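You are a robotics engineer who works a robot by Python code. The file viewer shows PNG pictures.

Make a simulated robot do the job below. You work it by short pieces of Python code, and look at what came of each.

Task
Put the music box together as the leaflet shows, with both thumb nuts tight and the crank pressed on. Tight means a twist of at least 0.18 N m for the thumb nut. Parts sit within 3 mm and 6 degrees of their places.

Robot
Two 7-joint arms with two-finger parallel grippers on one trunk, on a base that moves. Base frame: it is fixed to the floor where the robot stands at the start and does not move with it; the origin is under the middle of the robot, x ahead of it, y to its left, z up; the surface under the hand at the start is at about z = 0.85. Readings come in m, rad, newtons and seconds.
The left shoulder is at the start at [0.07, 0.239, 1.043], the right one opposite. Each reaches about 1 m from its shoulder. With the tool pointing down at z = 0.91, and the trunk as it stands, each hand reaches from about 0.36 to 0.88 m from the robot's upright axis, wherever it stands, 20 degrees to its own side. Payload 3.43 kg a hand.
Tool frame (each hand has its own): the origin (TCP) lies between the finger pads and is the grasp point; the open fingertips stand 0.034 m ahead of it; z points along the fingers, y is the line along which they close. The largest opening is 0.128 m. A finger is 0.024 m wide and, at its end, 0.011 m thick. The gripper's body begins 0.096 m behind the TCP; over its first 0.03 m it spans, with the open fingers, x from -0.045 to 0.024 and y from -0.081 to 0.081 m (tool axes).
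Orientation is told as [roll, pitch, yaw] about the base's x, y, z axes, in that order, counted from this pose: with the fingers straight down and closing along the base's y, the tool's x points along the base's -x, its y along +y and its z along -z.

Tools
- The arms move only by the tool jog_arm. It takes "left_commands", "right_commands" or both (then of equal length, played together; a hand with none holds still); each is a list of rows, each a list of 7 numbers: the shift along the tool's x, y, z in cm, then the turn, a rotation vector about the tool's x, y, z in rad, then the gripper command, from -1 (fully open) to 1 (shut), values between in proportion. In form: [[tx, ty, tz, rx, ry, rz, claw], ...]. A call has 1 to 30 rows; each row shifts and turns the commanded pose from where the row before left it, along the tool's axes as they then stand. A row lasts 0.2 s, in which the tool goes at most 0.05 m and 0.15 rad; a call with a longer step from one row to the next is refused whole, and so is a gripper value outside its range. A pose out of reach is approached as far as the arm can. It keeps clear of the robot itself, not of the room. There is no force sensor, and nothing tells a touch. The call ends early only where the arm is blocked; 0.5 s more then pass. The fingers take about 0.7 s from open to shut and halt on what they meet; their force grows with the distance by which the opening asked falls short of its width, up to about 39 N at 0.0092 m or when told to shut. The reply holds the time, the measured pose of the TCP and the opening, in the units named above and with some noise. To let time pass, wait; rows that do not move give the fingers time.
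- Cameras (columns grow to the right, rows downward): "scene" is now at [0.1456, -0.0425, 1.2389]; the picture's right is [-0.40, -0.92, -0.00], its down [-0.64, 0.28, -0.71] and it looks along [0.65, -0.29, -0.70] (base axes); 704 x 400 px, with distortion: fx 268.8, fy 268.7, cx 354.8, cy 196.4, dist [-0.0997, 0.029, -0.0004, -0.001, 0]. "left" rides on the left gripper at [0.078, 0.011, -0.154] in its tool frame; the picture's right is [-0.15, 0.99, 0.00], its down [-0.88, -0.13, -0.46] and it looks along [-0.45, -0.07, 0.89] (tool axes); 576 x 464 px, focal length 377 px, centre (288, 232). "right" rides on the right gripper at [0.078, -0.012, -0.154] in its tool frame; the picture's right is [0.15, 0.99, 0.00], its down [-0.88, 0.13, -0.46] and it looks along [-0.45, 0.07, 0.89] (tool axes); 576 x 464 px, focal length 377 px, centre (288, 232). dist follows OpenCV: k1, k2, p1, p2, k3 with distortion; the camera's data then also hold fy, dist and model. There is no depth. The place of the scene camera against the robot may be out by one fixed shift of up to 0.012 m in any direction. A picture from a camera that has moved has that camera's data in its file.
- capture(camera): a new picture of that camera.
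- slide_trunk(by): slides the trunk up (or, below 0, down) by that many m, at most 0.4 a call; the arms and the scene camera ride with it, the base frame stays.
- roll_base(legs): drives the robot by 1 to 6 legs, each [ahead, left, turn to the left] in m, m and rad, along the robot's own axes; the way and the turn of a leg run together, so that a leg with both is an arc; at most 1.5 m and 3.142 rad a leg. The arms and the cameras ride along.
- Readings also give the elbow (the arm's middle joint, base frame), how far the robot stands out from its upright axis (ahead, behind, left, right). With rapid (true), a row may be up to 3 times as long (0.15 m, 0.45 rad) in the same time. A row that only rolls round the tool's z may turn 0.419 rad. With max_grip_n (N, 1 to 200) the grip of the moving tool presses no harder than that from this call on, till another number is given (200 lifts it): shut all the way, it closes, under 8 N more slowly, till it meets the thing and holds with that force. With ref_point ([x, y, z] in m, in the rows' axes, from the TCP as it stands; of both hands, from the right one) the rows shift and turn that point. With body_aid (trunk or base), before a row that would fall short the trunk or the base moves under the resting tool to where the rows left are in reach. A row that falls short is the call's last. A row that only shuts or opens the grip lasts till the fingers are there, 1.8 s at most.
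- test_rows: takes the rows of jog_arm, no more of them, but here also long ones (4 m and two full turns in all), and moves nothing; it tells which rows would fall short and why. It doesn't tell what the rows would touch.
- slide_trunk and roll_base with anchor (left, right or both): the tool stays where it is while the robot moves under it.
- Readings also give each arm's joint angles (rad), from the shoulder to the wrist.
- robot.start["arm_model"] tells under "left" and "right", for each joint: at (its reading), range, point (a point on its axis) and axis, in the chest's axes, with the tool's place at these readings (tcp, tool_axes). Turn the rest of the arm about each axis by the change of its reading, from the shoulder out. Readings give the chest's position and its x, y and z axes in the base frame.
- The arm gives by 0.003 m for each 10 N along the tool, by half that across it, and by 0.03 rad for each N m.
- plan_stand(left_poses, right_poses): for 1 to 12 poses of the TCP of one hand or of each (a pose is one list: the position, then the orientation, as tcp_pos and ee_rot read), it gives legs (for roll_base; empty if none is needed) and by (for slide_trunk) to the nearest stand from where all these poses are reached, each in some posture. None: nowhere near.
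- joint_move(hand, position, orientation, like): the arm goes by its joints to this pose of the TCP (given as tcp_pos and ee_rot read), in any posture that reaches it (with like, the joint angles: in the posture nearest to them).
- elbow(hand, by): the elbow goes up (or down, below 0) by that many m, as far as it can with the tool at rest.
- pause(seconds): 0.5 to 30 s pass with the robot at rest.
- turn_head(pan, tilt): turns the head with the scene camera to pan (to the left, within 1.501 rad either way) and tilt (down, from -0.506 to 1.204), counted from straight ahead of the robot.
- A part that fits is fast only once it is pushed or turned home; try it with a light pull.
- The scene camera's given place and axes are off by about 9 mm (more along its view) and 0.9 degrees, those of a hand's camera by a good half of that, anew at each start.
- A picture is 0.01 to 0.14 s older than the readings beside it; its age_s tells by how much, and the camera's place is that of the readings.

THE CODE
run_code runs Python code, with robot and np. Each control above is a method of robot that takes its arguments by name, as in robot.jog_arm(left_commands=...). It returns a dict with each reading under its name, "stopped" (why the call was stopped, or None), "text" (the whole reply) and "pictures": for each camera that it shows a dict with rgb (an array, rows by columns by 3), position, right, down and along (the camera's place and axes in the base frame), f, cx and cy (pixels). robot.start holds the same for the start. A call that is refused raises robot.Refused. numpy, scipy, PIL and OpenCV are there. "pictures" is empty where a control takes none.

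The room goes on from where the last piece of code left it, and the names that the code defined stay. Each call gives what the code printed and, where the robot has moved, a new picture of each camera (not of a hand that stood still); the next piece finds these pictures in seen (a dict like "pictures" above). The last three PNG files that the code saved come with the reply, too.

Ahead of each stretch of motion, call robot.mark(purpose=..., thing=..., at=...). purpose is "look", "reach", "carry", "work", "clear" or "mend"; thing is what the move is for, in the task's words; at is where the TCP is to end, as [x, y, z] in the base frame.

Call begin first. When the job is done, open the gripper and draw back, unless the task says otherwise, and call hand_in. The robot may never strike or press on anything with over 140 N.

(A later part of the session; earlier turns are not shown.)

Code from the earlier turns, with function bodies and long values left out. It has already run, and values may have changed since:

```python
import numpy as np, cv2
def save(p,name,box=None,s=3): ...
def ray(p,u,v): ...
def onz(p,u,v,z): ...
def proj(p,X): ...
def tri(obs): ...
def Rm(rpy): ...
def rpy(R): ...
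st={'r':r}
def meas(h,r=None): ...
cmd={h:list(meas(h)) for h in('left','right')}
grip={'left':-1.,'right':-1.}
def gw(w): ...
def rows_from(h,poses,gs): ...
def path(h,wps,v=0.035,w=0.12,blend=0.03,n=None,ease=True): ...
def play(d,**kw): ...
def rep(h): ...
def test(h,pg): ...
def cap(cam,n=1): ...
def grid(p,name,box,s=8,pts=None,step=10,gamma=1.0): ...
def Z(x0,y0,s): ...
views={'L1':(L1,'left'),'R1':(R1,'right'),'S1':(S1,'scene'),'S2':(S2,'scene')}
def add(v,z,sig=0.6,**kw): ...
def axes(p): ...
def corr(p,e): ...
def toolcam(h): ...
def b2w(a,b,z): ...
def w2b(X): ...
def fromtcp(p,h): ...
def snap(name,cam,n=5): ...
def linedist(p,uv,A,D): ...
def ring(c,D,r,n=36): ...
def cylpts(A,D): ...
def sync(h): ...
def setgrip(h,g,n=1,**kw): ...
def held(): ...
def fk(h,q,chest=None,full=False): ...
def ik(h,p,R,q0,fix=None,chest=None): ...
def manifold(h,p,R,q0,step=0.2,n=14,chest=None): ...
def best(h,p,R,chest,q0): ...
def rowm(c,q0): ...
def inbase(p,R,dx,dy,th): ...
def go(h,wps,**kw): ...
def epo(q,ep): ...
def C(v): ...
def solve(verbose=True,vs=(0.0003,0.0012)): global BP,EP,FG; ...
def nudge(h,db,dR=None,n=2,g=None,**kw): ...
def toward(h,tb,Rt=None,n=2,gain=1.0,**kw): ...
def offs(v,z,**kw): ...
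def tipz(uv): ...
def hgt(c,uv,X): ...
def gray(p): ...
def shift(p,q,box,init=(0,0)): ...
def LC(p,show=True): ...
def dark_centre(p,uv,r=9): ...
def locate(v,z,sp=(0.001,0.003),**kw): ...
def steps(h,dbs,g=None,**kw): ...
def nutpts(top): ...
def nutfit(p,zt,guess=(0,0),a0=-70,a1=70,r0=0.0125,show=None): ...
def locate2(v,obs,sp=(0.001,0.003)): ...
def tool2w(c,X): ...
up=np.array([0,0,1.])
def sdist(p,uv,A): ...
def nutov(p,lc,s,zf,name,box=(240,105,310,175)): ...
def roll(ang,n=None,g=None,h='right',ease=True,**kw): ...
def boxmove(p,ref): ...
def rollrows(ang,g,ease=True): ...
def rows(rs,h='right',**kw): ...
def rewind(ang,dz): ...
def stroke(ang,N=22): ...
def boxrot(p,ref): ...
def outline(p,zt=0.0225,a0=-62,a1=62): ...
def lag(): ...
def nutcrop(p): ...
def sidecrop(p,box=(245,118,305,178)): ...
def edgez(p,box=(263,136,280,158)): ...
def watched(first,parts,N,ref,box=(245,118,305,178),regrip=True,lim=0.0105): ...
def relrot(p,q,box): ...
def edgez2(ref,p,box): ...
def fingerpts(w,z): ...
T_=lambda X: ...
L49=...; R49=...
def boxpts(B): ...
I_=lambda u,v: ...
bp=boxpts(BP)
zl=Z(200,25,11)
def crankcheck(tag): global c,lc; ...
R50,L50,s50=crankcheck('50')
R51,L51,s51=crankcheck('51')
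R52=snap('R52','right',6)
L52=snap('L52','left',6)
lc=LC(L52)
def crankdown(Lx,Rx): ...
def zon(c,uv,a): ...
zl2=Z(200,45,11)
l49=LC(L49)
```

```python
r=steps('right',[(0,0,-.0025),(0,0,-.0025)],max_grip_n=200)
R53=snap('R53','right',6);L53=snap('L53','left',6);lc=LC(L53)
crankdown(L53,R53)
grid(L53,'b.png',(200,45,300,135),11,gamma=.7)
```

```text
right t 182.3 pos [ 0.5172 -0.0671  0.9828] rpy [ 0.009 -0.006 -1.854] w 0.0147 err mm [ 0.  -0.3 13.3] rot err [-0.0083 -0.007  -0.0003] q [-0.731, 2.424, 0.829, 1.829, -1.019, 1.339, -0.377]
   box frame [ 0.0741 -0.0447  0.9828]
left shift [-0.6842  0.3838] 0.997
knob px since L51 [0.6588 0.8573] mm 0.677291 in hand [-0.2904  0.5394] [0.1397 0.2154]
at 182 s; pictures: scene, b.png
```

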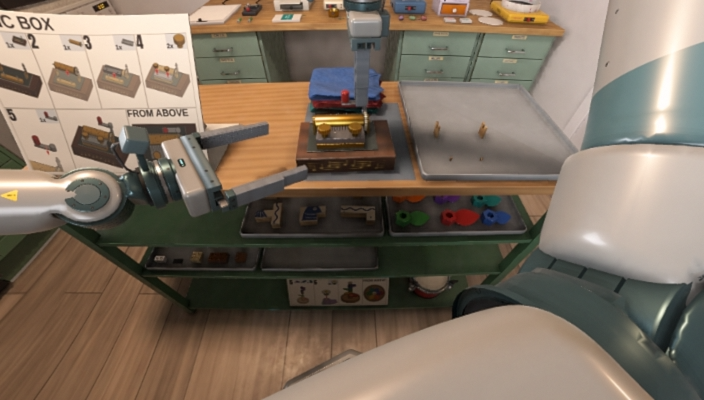

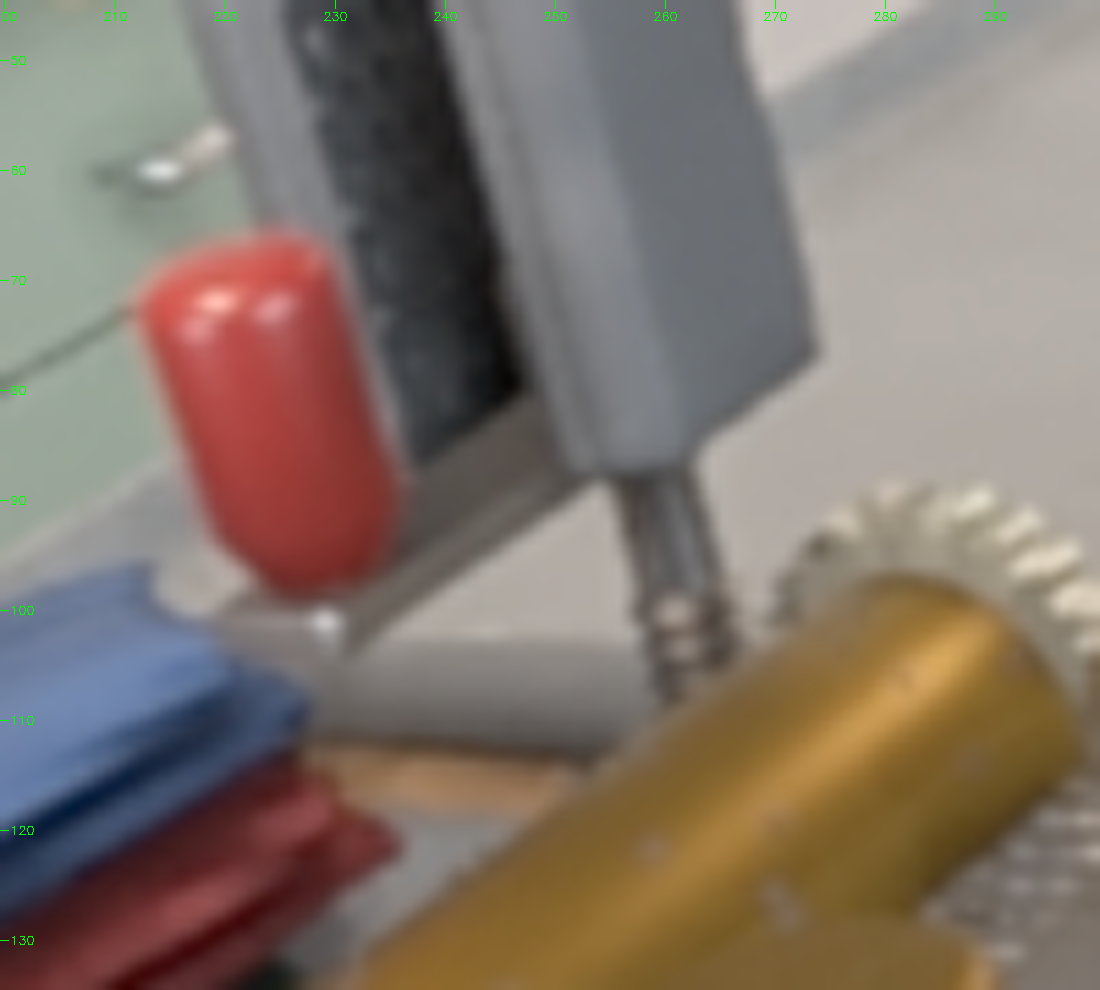

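```python
print(meas('right')); print(cmd['right']); print(grip)
Lp = cap('left',6); Rp = cap('right',6)
print(crankdown(Lp,Rp))
grid(Lp,'b.png',(200,45,300,135),11,gamma=.7)
grid(Rp,'a.png',(0,0,576,464),2,gamma=.8)
```

```text
(array([ 0.5172, -0.0671,  0.9828]), array([[ 0.2794,  0.9601,  0.007 ],
       [ 0.9601, -0.2794, -0.0083],
       [-0.006 ,  0.009 , -0.9999]]))
[array([ 0.5172, -0.0668,  0.9695]), array([[ 0.2791,  0.9603,  0.    ],
       [ 0.9603, -0.2791,  0.    ],
       [ 0.    ,  0.    , -1.    ]])]
{'left': np.float64(-1.0), 'right': np.float64(1.0)}
knob px since L51 [0.6864 0.835 ] mm 0.6596162 in hand [-0.2987  0.5524] [0.1443 0.2162]
[0.6864 0.835 ]
at 182 s; pictures: b.png, a.png
```

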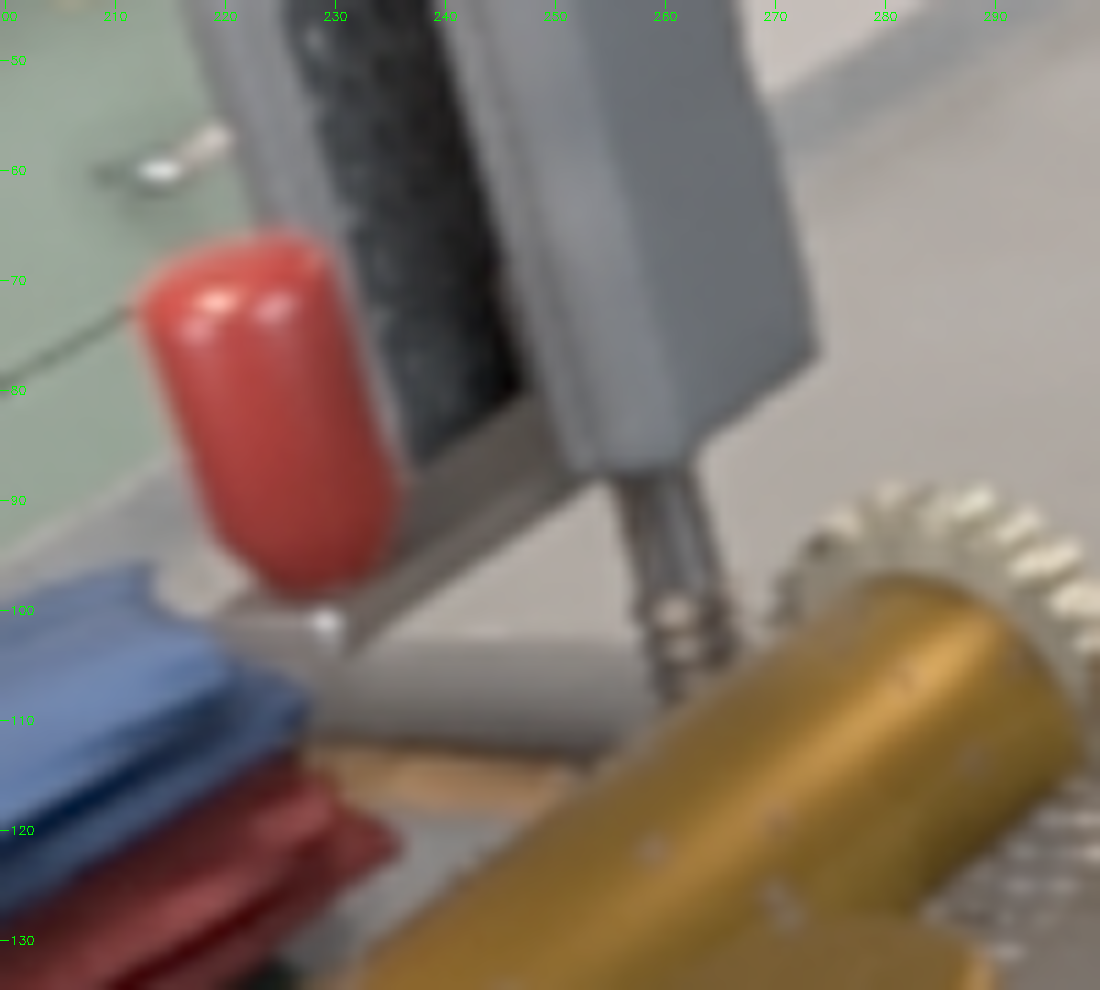

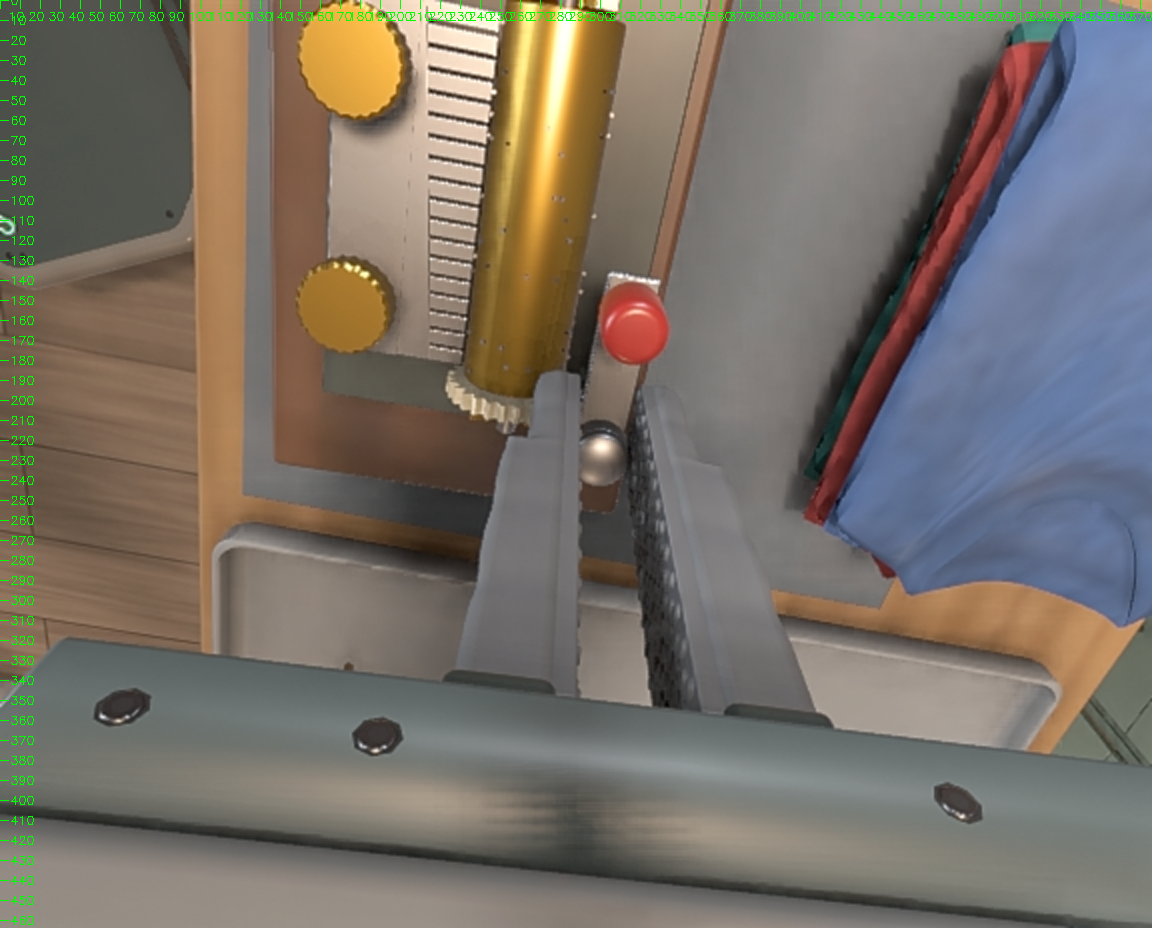

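```python
robot.mark(purpose='work',thing='crank',at=[0.5172,-0.0668,0.984])
steps('right',[(0,0,0.004),(0,0,0.004),(0,0,0.003),(0,0,0.002),(0,0,0.0018),(0,0,0)])
print(meas('right')[0],cmd['right'][0])
Lq = cap('left',6); Rq = cap('right',6)
crankdown(Lq,Rq)
print('box shift',shift(Lp,Lq,(285,205,345,290))[0],'gear',shift(Lp,Lq,(268,86,300,112))[0])
grid(Lq,'b.png',(200,45,300,135),11,gamma=.7)
```

```text
right t 183.6 pos [ 0.5176 -0.0683  0.982 ] rpy [ 0.    -0.003 -1.855] w 0.0146 err mm [ 0.4 -1.5 -2.3] rot err [-0.0029  0.0008 -0.0013] q [-0.723, 2.423, 0.826, 1.834, -1.011, 1.339, -0.377]
   box frame [ 0.0749 -0.0457  0.982 ]
[ 0.5176 -0.0683  0.982 ] [ 0.5172 -0.0668  0.9843]
knob px since L51 [ 0.0446 -0.2525] mm -0.19948898 in hand [-0.6582  1.7775] [-0.051   1.5593]
box shift [ 1.8427 -0.1093] gear [ 1.9474 -1.0199]
at 184 s; pictures: scene, b.png
```

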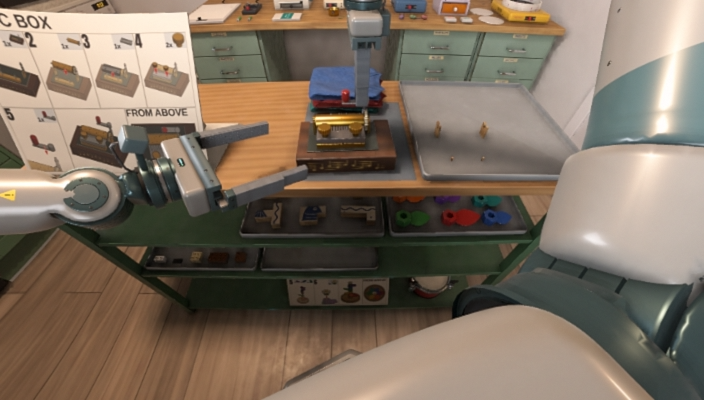

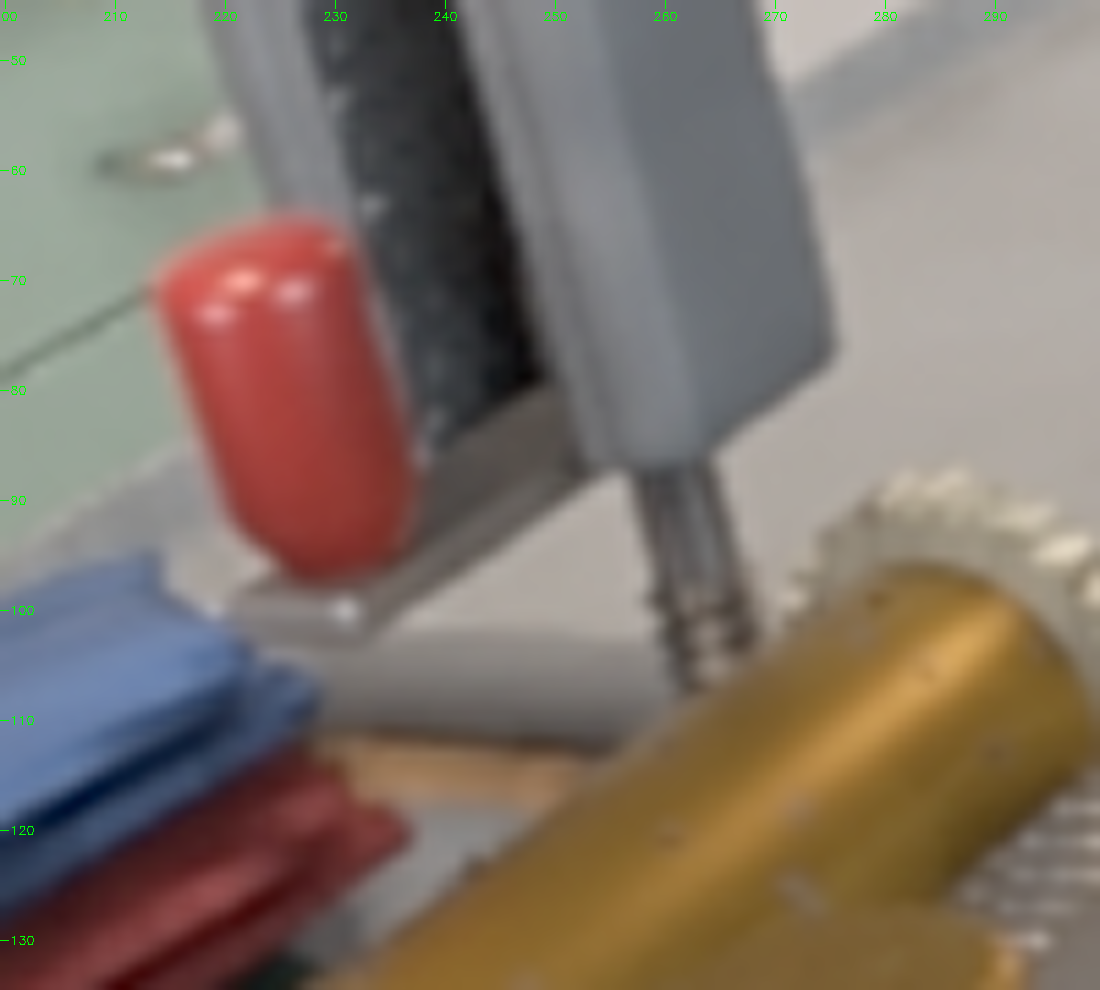

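```python
P={'knob':(211,62,234,95),'arm end':(216,94,240,108),'finger':(250,65,278,90),'worm':(254,94,268,110),'gear':(268,86,300,112),'cloth':(195,92,228,135),'nut':(285,205,345,290),'bg':(203,52,222,64),'tray':(230,105,256,118),'cyl':(230,115,290,140)}
for k,b in P.items():
    print(k,'vs pressed',shift(Lp,Lq,b)[0],'vs L51',shift(L51,Lq,b)[0], 'pressed vs L51',shift(L51,Lp,b)[0])
print(meas('left'))
grid(Lq,'b.png',(0,0,576,464),2,gamma=.8)
grid(Rq,'a.png',(200,100,400,280),5,gamma=.8)
```

```text
knob vs pressed [ 1.5117 -1.5982] vs L51 [ 0.7611 -0.5925] pressed vs L51 [-0.732  1.048]
arm end vs pressed [ 1.4647 -1.0422] vs L51 [ 0.7171 -0.3748] pressed vs L51 [-0.6784  0.6057]
finger vs pressed [ 1.8534 -0.3934] vs L51 [0.8721 0.5172] pressed vs L51 [-0.9628  1.0868]
worm vs pressed [ 1.6075 -1.1292] vs L51 [ 0.6382 -0.4306] pressed vs L51 [-0.9587  0.5249]
gear vs pressed [ 1.9474 -1.0199] vs L51 [ 0.6908 -0.312 ] pressed vs L51 [-1.1503  0.6707]
cloth vs pressed [ 1.2897 -1.1205] vs L51 [ 0.7101 -0.3485] pressed vs L51 [-0.5712  0.7437]
nut vs pressed [ 1.8427 -0.1093] vs L51 [ 0.7166 -0.34  ] pressed vs L51 [-1.4184  0.213 ]
bg vs pressed [ 1.0876 -0.9321] vs L51 [ 0.7129 -0.2554] pressed vs L51 [-0.2705  0.6421]
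tray vs pressed [ 0.612  -0.7675] vs L51 [ 0.5885 -0.1846] pressed vs L51 [-0.0461  0.6073]
cyl vs pressed [ 1.0889 -0.5708] vs L51 [ 0.572  -0.2494] pressed vs L51 [-0.547   0.3632]
(array([0.4213, 0.1411, 0.9492]), array([[ 0.0005, -0.9544,  0.2985],
       [-0.2131, -0.2918, -0.9324],
       [ 0.977 , -0.0632, -0.2036]]))
at 184 s; pictures: b.png, a.png
```

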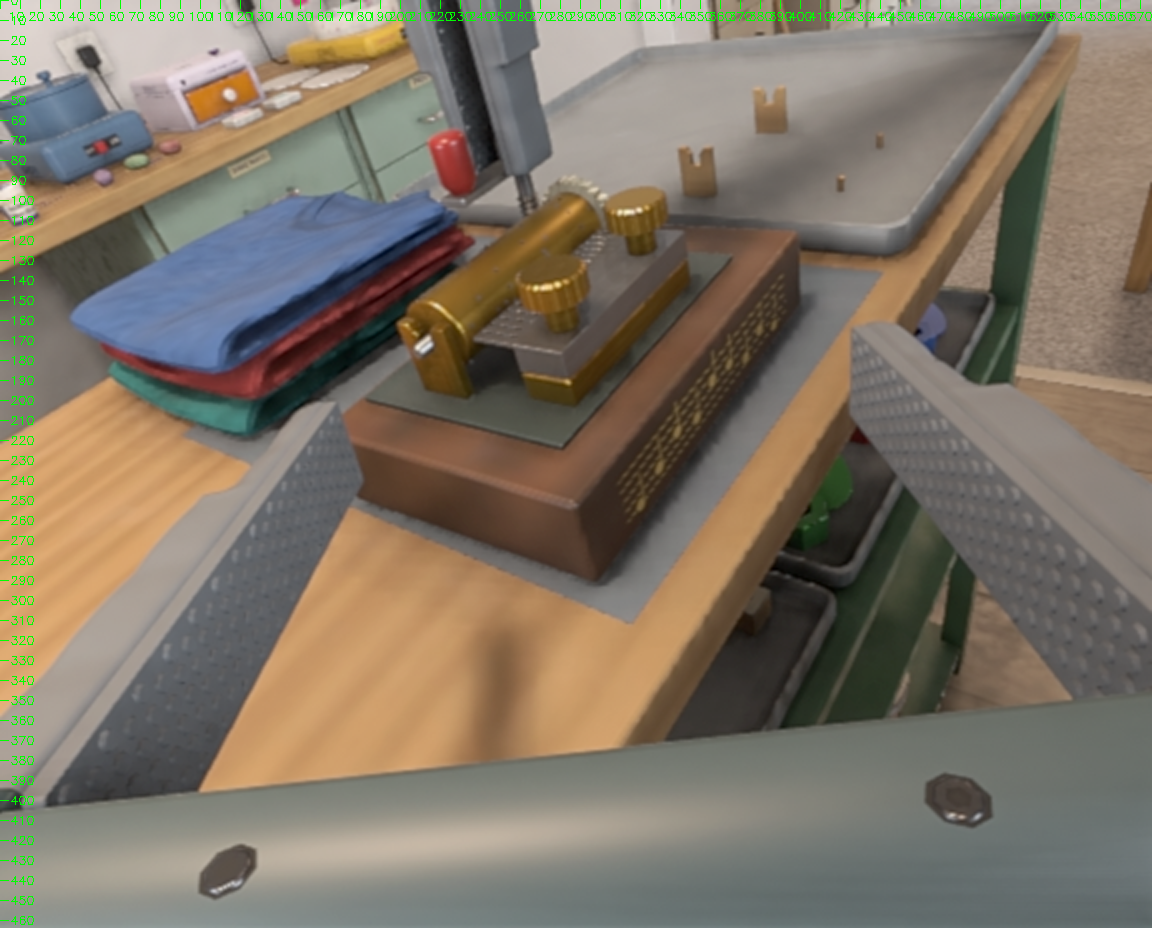

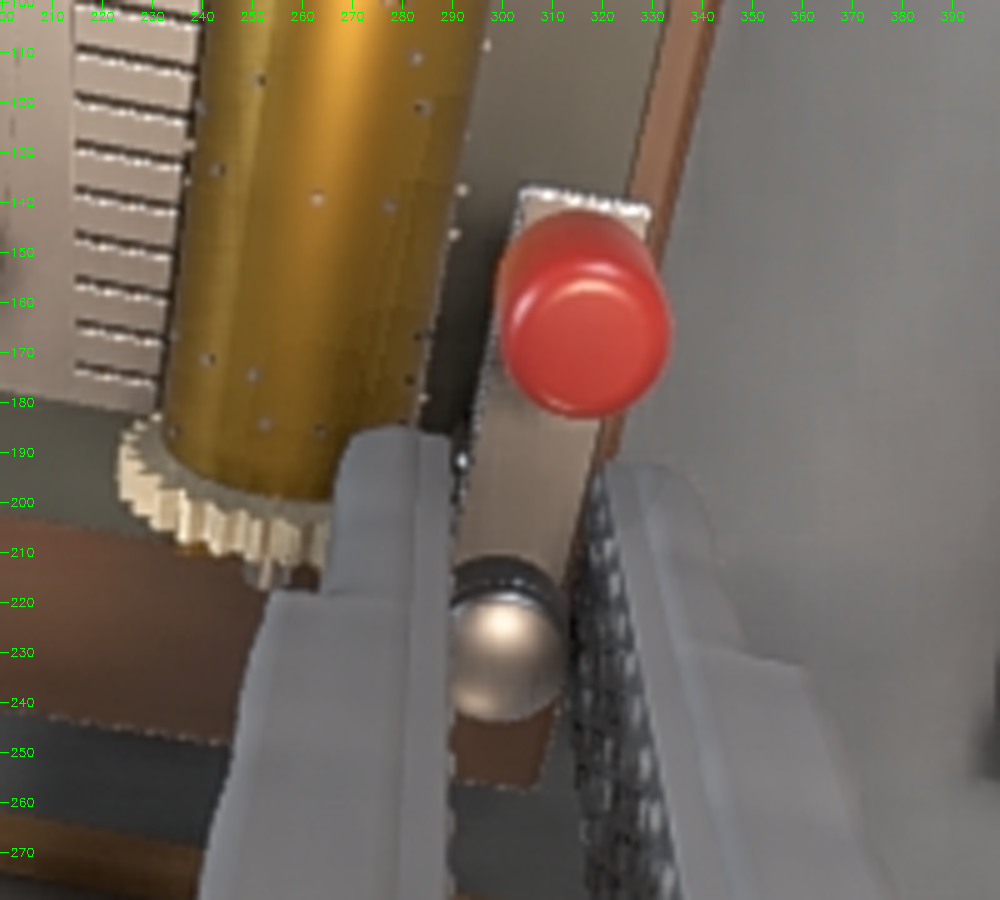

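```python
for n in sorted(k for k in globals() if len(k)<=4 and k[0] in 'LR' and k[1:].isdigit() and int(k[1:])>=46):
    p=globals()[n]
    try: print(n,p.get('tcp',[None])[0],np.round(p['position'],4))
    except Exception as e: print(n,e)
print('Rp',Rp['position'],'Rq',Rq['position'])
for n in ('L48','L49','L50','L51','L52','L53','L54'):
    if n in globals():
        X=globals()[n]
        print(n,'finger',shift(L51,X,P['finger'])[0]-shift(L51,X,P['gear'])[0],'knob',shift(L51,X,P['knob'])[0]-shift(L51,X,P['gear'])[0])
print(st['r']['text'])
```

```text
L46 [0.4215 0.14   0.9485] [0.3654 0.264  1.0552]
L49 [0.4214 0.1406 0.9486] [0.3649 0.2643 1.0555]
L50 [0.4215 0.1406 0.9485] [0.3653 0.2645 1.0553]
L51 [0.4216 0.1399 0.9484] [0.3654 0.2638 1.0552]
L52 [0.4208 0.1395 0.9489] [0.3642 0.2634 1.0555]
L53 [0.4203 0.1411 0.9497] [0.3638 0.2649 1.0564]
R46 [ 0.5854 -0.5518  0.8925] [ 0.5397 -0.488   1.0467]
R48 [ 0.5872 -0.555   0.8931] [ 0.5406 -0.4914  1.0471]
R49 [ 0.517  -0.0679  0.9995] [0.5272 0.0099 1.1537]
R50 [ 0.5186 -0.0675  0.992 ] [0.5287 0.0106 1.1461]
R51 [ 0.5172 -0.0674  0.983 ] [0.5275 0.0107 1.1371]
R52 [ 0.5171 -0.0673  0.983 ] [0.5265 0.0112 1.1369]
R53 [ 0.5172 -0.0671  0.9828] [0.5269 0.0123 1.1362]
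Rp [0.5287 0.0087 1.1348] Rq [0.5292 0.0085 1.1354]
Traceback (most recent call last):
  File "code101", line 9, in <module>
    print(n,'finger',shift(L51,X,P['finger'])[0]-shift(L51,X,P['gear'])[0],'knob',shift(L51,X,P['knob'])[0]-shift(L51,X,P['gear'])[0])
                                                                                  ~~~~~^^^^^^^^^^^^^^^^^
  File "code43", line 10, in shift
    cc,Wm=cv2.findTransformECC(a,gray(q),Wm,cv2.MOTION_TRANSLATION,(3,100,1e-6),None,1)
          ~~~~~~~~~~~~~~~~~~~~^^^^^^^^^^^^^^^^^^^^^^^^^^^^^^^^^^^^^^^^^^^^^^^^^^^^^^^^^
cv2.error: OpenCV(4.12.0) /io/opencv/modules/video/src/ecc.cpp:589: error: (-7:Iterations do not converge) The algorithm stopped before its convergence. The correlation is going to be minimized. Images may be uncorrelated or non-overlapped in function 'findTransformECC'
at 184 s; pictures: none, as the robot has not moved
```

```python
from PIL import Image
def crop(p,box,s,g=.7):
    a=p['rgb'][box[1]:box[3],box[0]:box[2]].astype(float)/255
    return cv2.resize((a**g*255).astype(np.uint8),None,fx=s,fy=s,interpolation=cv2.INTER_CUBIC)
ims=[crop(X,(205,35,290,125),7) for X in (L49,L50,L51,Lq)]
Image.fromarray(np.vstack([np.hstack(ims[:2]),np.hstack(ims[2:])])).save('a.png')
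print(list(views.keys()))
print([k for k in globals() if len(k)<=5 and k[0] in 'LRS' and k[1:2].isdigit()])
```

```text
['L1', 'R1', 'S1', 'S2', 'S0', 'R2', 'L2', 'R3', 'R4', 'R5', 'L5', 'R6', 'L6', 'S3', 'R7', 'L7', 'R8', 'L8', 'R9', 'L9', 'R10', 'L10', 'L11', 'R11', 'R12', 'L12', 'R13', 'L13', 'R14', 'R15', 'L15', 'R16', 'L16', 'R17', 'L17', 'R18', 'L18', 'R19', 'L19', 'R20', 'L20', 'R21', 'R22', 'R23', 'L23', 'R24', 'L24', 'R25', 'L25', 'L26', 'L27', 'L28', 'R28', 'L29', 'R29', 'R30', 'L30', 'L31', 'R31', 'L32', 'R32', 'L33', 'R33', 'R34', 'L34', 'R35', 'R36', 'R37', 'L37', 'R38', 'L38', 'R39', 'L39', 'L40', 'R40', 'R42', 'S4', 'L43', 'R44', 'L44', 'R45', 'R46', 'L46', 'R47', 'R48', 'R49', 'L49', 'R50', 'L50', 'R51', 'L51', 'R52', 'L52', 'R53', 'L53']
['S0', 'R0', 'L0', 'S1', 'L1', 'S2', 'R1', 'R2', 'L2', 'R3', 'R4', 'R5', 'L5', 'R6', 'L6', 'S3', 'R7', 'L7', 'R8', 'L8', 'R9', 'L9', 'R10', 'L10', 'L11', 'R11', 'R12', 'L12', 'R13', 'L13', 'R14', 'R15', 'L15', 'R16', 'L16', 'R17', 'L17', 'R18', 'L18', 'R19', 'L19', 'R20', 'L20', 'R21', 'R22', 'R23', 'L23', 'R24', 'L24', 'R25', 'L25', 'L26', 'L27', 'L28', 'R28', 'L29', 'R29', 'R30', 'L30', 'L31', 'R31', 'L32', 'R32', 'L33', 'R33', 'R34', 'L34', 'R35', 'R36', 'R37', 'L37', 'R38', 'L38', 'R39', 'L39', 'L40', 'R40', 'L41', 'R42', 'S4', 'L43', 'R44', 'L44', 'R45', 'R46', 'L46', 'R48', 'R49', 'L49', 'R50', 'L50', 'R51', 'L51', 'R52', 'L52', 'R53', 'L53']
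at 184 s; pictures: a.png
```

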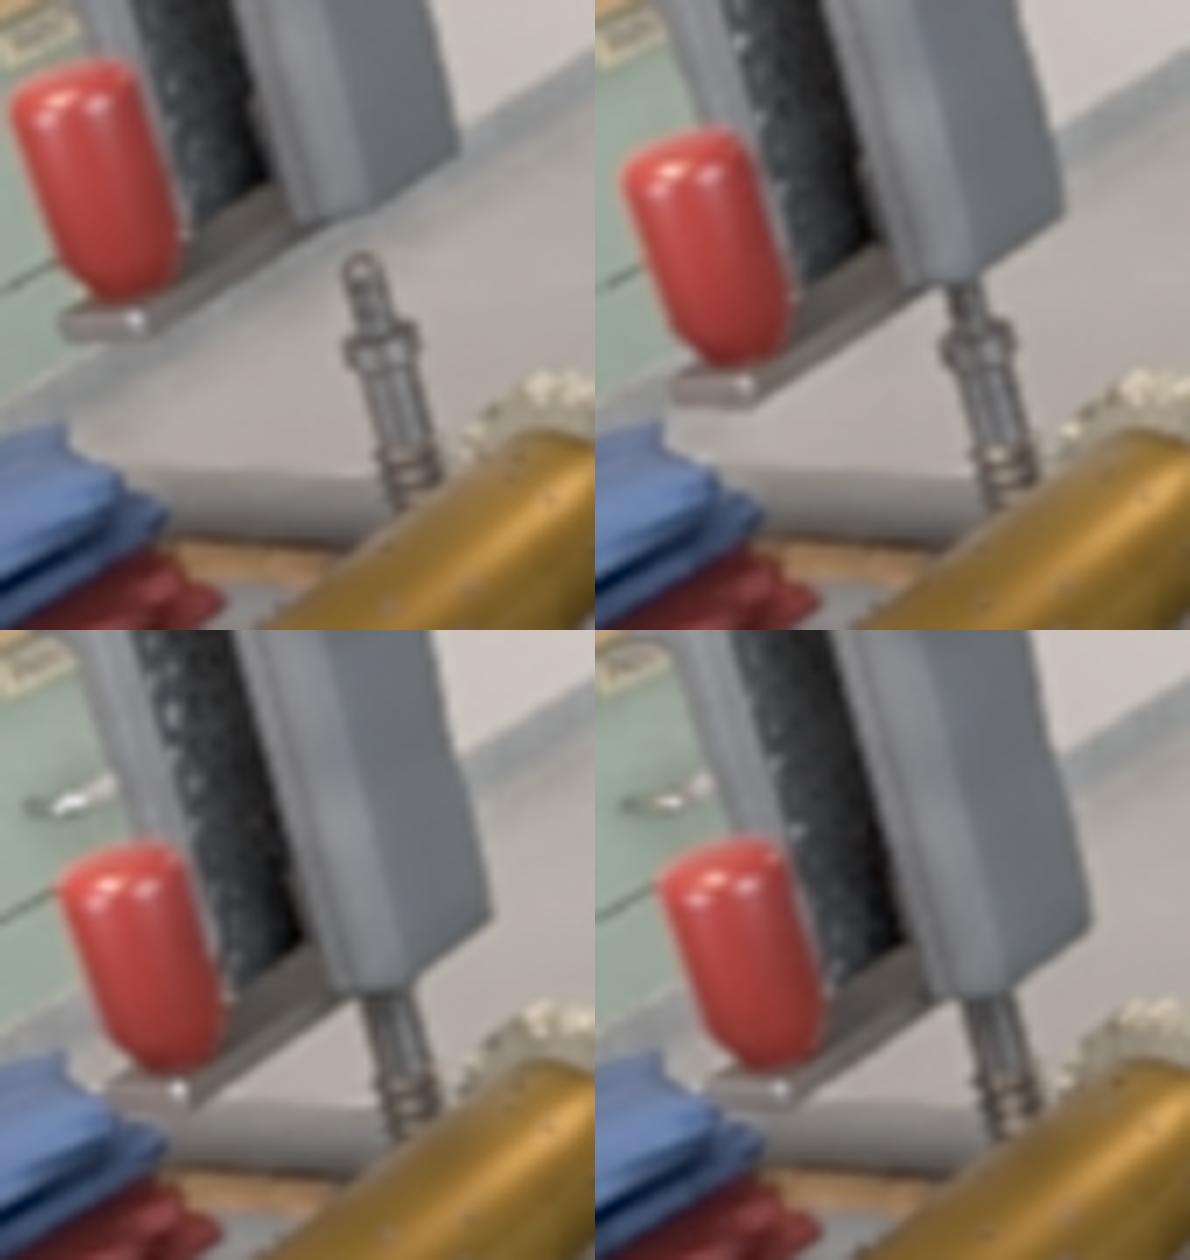

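```python
robot.mark(purpose='work',thing='crank',at=[0.5172,-0.0668,0.9856])
steps('right',[(0,0,0.0013),(0,0,0)])
print(meas('right')[0],cmd['right'][0])
Lr = cap('left',6); Rr = cap('right',6)
for k in ('knob','arm end','finger','worm','gear','cloth','nut','bg'):
    print(k,'vs before',shift(Lq,Lr,P[k])[0],'vs L51',shift(L51,Lr,P[k])[0])
print('in hand',shift(Rq,Rr,(303,148,335,178))[0],shift(Rq,Rr,(292,205,311,243))[0],'nut in right cam',shift(Rq,Rr,(140,120,205,185))[0])
grid(Lr,'b.png',(200,45,300,135),11,gamma=.7)
```

```text
right t 184.3 pos [ 0.5169 -0.0673  0.9848] rpy [ 0.002  0.    -1.852] w 0.0146 err mm [-0.3 -0.5 -0.8] rot err [-0.0006 -0.0019  0.0017] q [-0.721, 2.423, 0.831, 1.827, -1.004, 1.344, -0.386]
   box frame [ 0.0739 -0.045   0.9848]
[ 0.5169 -0.0673  0.9848] [ 0.5172 -0.0668  0.9856]
knob vs before [-2.0193 -4.0794] vs L51 [-1.1828 -4.65  ]
arm end vs before [-2.8292 -2.5547] vs L51 [-2.0306 -3.109 ]
finger vs before [-1.5868 -4.0538] vs L51 [-0.7443 -3.3439]
worm vs before [-0.6576  0.136 ] vs L51 [ 0.0126 -0.2111]
gear vs before [-0.6103  0.3963] vs L51 [0.0834 0.11  ]
cloth vs before [-0.6578  0.4132] vs L51 [-0.1288  0.0978]
nut vs before [-0.7346  0.2931] vs L51 [-0.0753  0.0049]
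bg vs before [-0.4758  0.1094] vs L51 [ 0.3295 -0.3167]
in hand [-0.1177 -0.1415] [ 0.0451 -0.0535] nut in right cam [ 2.9684 -1.4248]
at 184 s; pictures: scene, right, b.png
```

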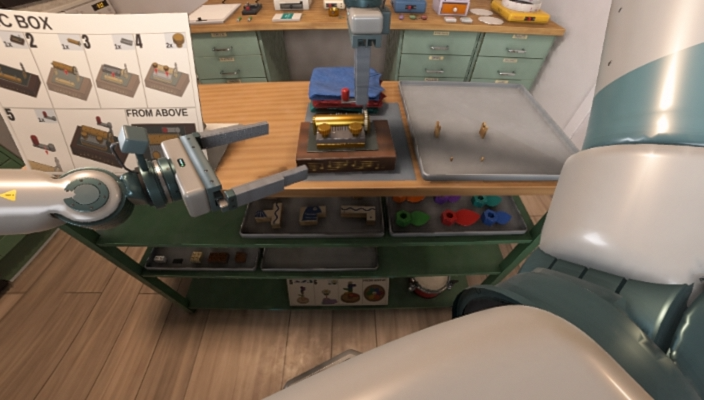

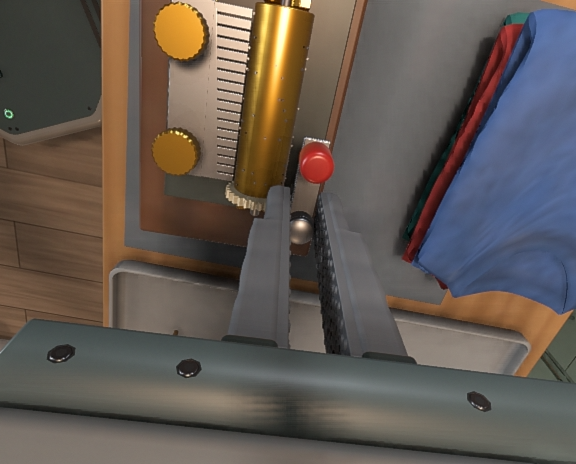

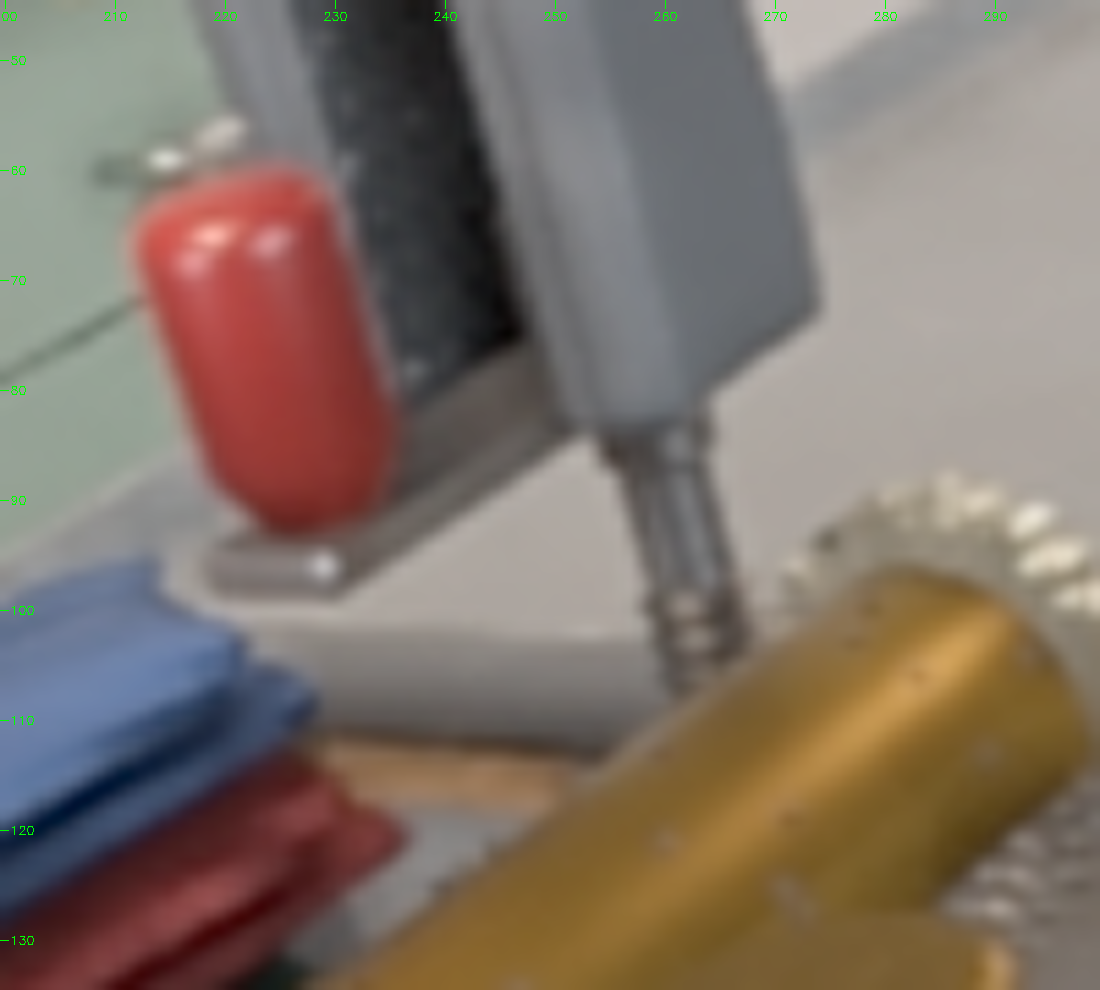

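```python
robot.mark(purpose='mend',thing='crank',at=[0.5172,-0.0668,0.9815])
steps('right',[(0,0,-0.003),(0,0,-0.003),(0,0,-0.003),(0,0,-0.003),(0,0,-0.0025),(0,0,-0.0016),(0,0,0)])
Ls = cap('left',2)
steps('right',[(0,0,0.004),(0,0,0.004),(0,0,0.0028),(0,0,0)])
print(meas('right')[0],cmd['right'][0])
Lt = cap('left',6); Rt = cap('right',6)
for k in ('knob','finger','worm','gear','cloth','nut'):
    print(k,'pressed vs first press',shift(Lp,Ls,P[k])[0],'now vs held pull',shift(Lq,Lt,P[k])[0],'vs L51',shift(L51,Lt,P[k])[0])
print('in hand',shift(Rq,Rt,(303,148,335,178))[0],shift(Rq,Rt,(292,205,311,243))[0],'nut in right cam',shift(Rq,Rt,(140,120,205,185))[0])
grid(Lt,'b.png',(200,45,300,135),11,gamma=.7)
```

```text
right t 185.8 pos [ 0.5166 -0.0671  0.9808] rpy [ 0.009 -0.004 -1.853] w 0.0146 err mm [-0.6 -0.3 11.3] rot err [-0.0064 -0.0075  0.0007] q [-0.726, 2.426, 0.822, 1.834, -1.019, 1.33, -0.377]
   box frame [ 0.0735 -0.0449  0.9808]
right t 186.7 pos [ 0.517  -0.0672  0.9809] rpy [ 0.    -0.002 -1.854] w 0.0146 err mm [-0.2 -0.4  0.6] rot err [-0.0019  0.0006 -0.0003] q [-0.724, 2.428, 0.822, 1.829, -1.007, 1.335, -0.384]
   box frame [ 0.074  -0.0449  0.9809]
[ 0.517  -0.0672  0.9809] [ 0.5172 -0.0668  0.9803]
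knob pressed vs first press [0.7641 0.028 ] now vs held pull [-0.3161  0.9063] vs L51 [0.4364 0.3552]
finger pressed vs first press [0.8348 1.1089] now vs held pull [-0.3535  0.884 ] vs L51 [0.5352 1.4225]
worm pressed vs first press [ 0.4947 -0.3245] now vs held pull [-0.35    0.4497] vs L51 [0.3241 0.0681]
gear pressed vs first press [ 0.5055 -0.4841] now vs held pull [-0.5124  0.27  ] vs L51 [ 0.2043 -0.0346]
cloth pressed vs first press [ 0.3913 -0.2224] now vs held pull [-0.4336  0.3657] vs L51 [0.3043 0.0177]
nut pressed vs first press [ 0.7039 -0.4472] now vs held pull [-0.586   0.1641] vs L51 [ 0.1088 -0.1761]
in hand [-0.0127  0.0187] [-0.0728  0.1364] nut in right cam [0.5356 0.6397]
at 187 s; pictures: scene, right, b.png
```

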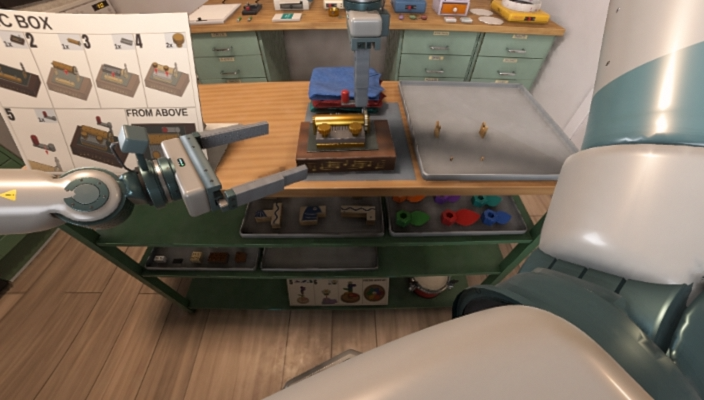

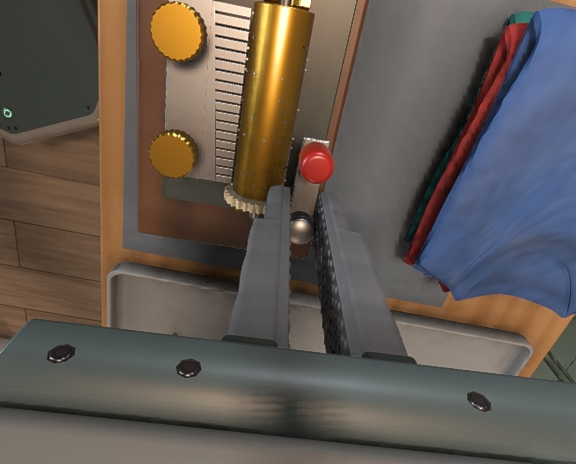

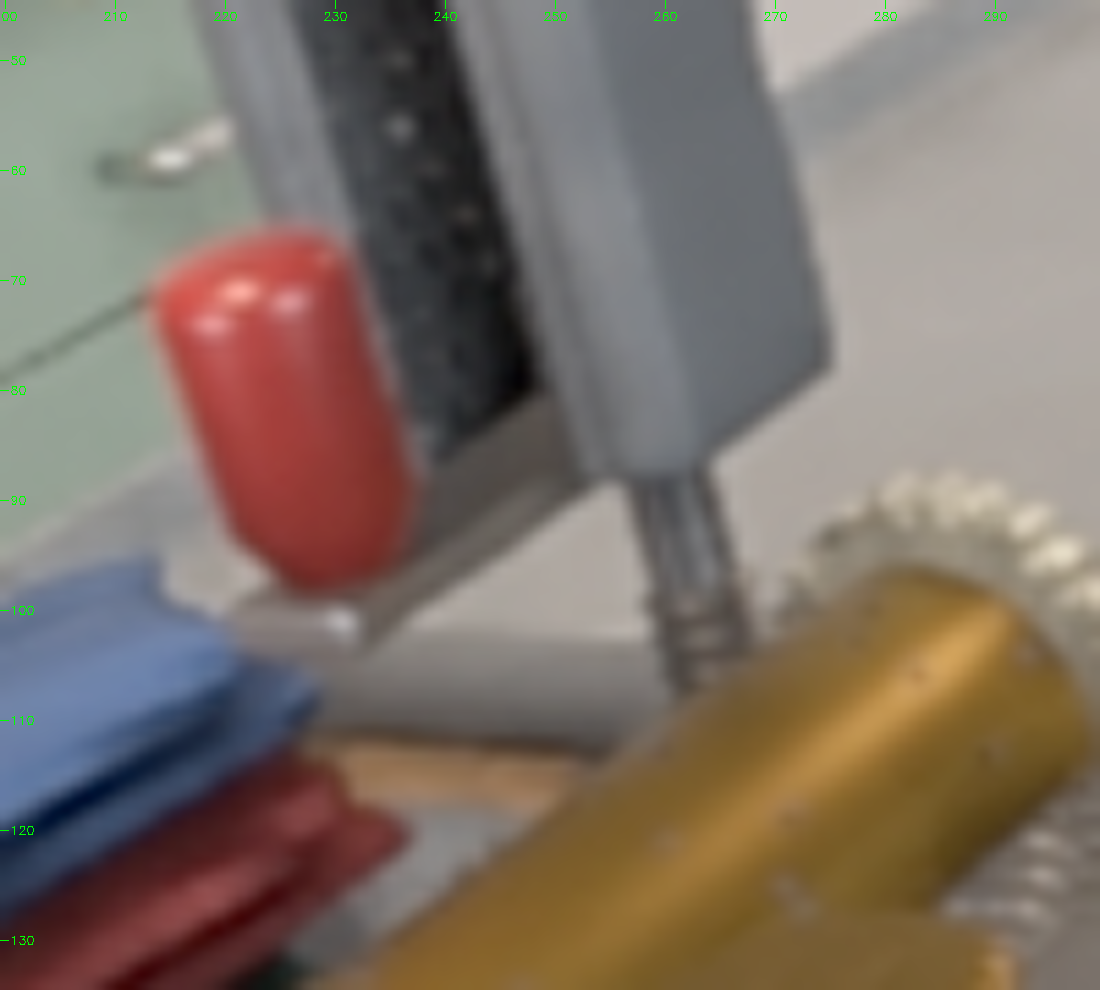

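```python
robot.mark(purpose='work',thing='crank',at=[0.5172,-0.0668,0.983])
steps('right',[(0,0,0.0015),(0,0,0.0013),(0,0,0)])
print(meas('right')[0],cmd['right'][0])
Lu = cap('left',6); Ru = cap('right',6)
for k in ('knob','finger','worm','gear','cloth','nut'):
    print(k,'vs seated',shift(Lt,Lu,P[k])[0],'vs held pull',shift(Lq,Lu,P[k])[0],'vs free',shift(Lr,Lu,P[k])[0])
print('in hand',shift(Rt,Ru,(303,148,335,178))[0],shift(Rt,Ru,(292,205,311,243))[0],'nut in right cam',shift(Rt,Ru,(140,120,205,185))[0])
grid(Lu,'b.png',(200,45,300,135),11,gamma=.7)
```

```text
right t 187.5 pos [ 0.5169 -0.0671  0.9814] rpy [-0.002 -0.002 -1.852] w 0.0146 err mm [-0.3 -0.3 -1.7] rot err [-0.0014  0.0025  0.0017] q [-0.723, 2.426, 0.822, 1.829, -1.004, 1.337, -0.386]
   box frame [ 0.0738 -0.0448  0.9814]
[ 0.5169 -0.0671  0.9814] [ 0.5172 -0.0668  0.9831]
knob vs seated [-0.3242 -0.9315] vs held pull [-0.6129  0.0205] vs free [1.3923 3.8908]
finger vs seated [-0.2864 -0.9835] vs held pull [-0.6375 -0.1619] vs free [1.1655 3.4065]
worm vs seated [-0.1807 -0.2624] vs held pull [-0.4798  0.2489] vs free [0.1383 0.0192]
gear vs seated [-0.0902  0.187 ] vs held pull [-0.55    0.4894] vs free [0.0772 0.0518]
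cloth vs seated [ 0.1557 -0.0538] vs held pull [-0.2655  0.3206] vs free [-0.1377  0.183 ]
nut vs seated [0.0936 0.0527] vs held pull [-0.6206  0.4215] vs free [ 0.2633 -0.1026]
in hand [ 0.0026 -0.0085] [ 0.0251 -0.007 ] nut in right cam [ 0.6232 -0.6003]
at 188 s; pictures: scene, b.png
```

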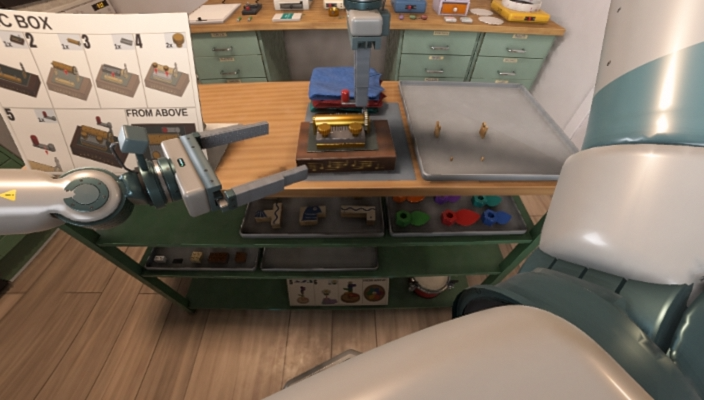

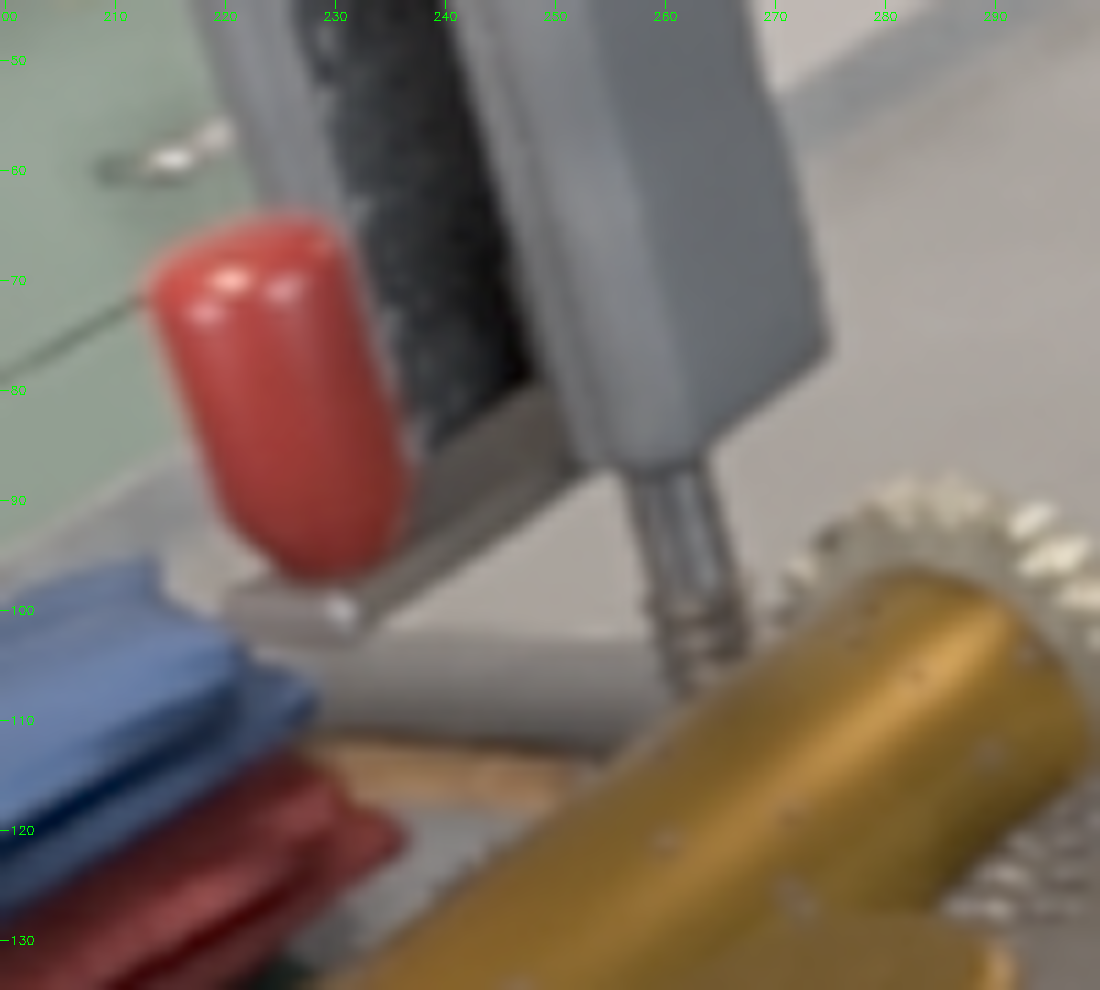

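```python
def rel(A,B):
    ref=np.mean([shift(A,B,P[k])[0] for k in ('gear','cloth')],0)
    return np.round(shift(A,B,P['knob'])[0]-ref,2),np.round(shift(A,B,P['finger'])[0]-ref,2),np.round(ref,2)
r=robot.pause(seconds=1.5);st['r']=r;rep('right')
Lv=cap('left',6)
print('vs before',rel(Lu,Lv))
for n,X in (('L51',L51),('L52 25N',L52),('L53 40N',L53),('Lp 40N',Lp),('Lq .9843',Lq),('Lr .9856',Lr),('Ls .9695',Ls),('Lt .9803',Lt),('Lu .9831',Lu),('Lv',Lv)):
    print(n,rel(Lt,X))
```

```text
right t 189.0 pos [ 0.5169 -0.0671  0.9816] rpy [-0.002 -0.001 -1.854] w 0.0146 err mm [-0.3 -0.3 -1.5] rot err [-0.0004  0.0022 -0.0003] q [-0.723, 2.426, 0.822, 1.829, -1.004, 1.335, -0.386]
vs before (array([-0.14, -0.25], dtype=float32), array([-0.1, -0.2], dtype=float32), array([-0.09, -0.15], dtype=float32))
L51 (array([-0.18, -0.36], dtype=float32), array([-0.18, -1.82], dtype=float32), array([-0.26,  0.01], dtype=float32))
L52 25N (array([-0.2 , -0.04], dtype=float32), array([-0.35, -1.52], dtype=float32), array([-0.57,  0.31], dtype=float32))
L53 40N (array([-0.14, -0.02], dtype=float32), array([-0.4 , -1.42], dtype=float32), array([-1.07,  0.7 ], dtype=float32))
Lp 40N (array([-0.15, -0.05], dtype=float32), array([-0.37, -1.43], dtype=float32), array([-1.07,  0.72], dtype=float32))
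Lq .9843 (array([-0.17, -0.6 ], dtype=float32), array([-0.12, -0.56], dtype=float32), array([ 0.48, -0.33], dtype=float32))
Lr .9856 (array([-1.43, -5.29], dtype=float32), array([-0.82, -5.22], dtype=float32), array([-0.27,  0.15], dtype=float32))
Ls .9695 (array([0.15, 0.31], dtype=float32), array([-0.07,  0.25], dtype=float32), array([-0.58,  0.37], dtype=float32))
Lt .9803 (array([0., 0.], dtype=float32), array([0., 0.], dtype=float32), array([0., 0.], dtype=float32))
Lu .9831 (array([-0.36, -1.  ], dtype=float32), array([-0.32, -1.05], dtype=float32), array([0.03, 0.07], dtype=float32))
Lv (array([-0.46, -1.26], dtype=float32), array([-0.4, -1.3], dtype=float32), array([-0.05, -0.09], dtype=float32))
at 189 s; pictures: scene
```

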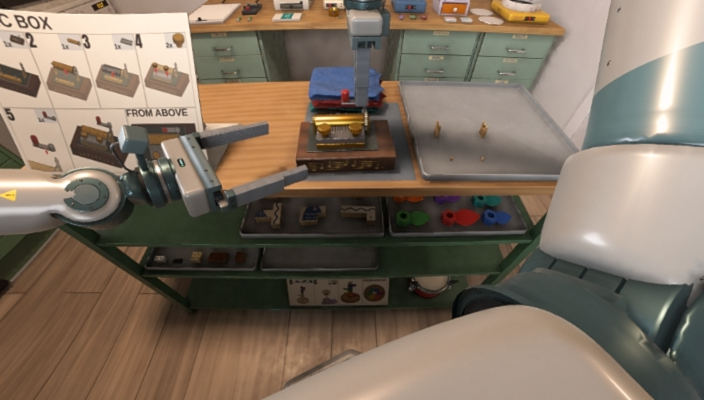

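```python
names=['S0','S1','S2','S3','L0','L1','L2','L5','L6','L7','L8','L9']
ims=[]
for n in names:
    a=globals()[n]['rgb'];a=cv2.resize(a,(384,300));cv2.putText(a,n,(5,20),0,.7,(0,255,0),2);ims.append(a)
Image.fromarray(np.vstack([np.hstack(ims[i:i+4]) for i in (0,4,8)])).save('a.png')
```

```text
at 189 s; pictures: a.png
```

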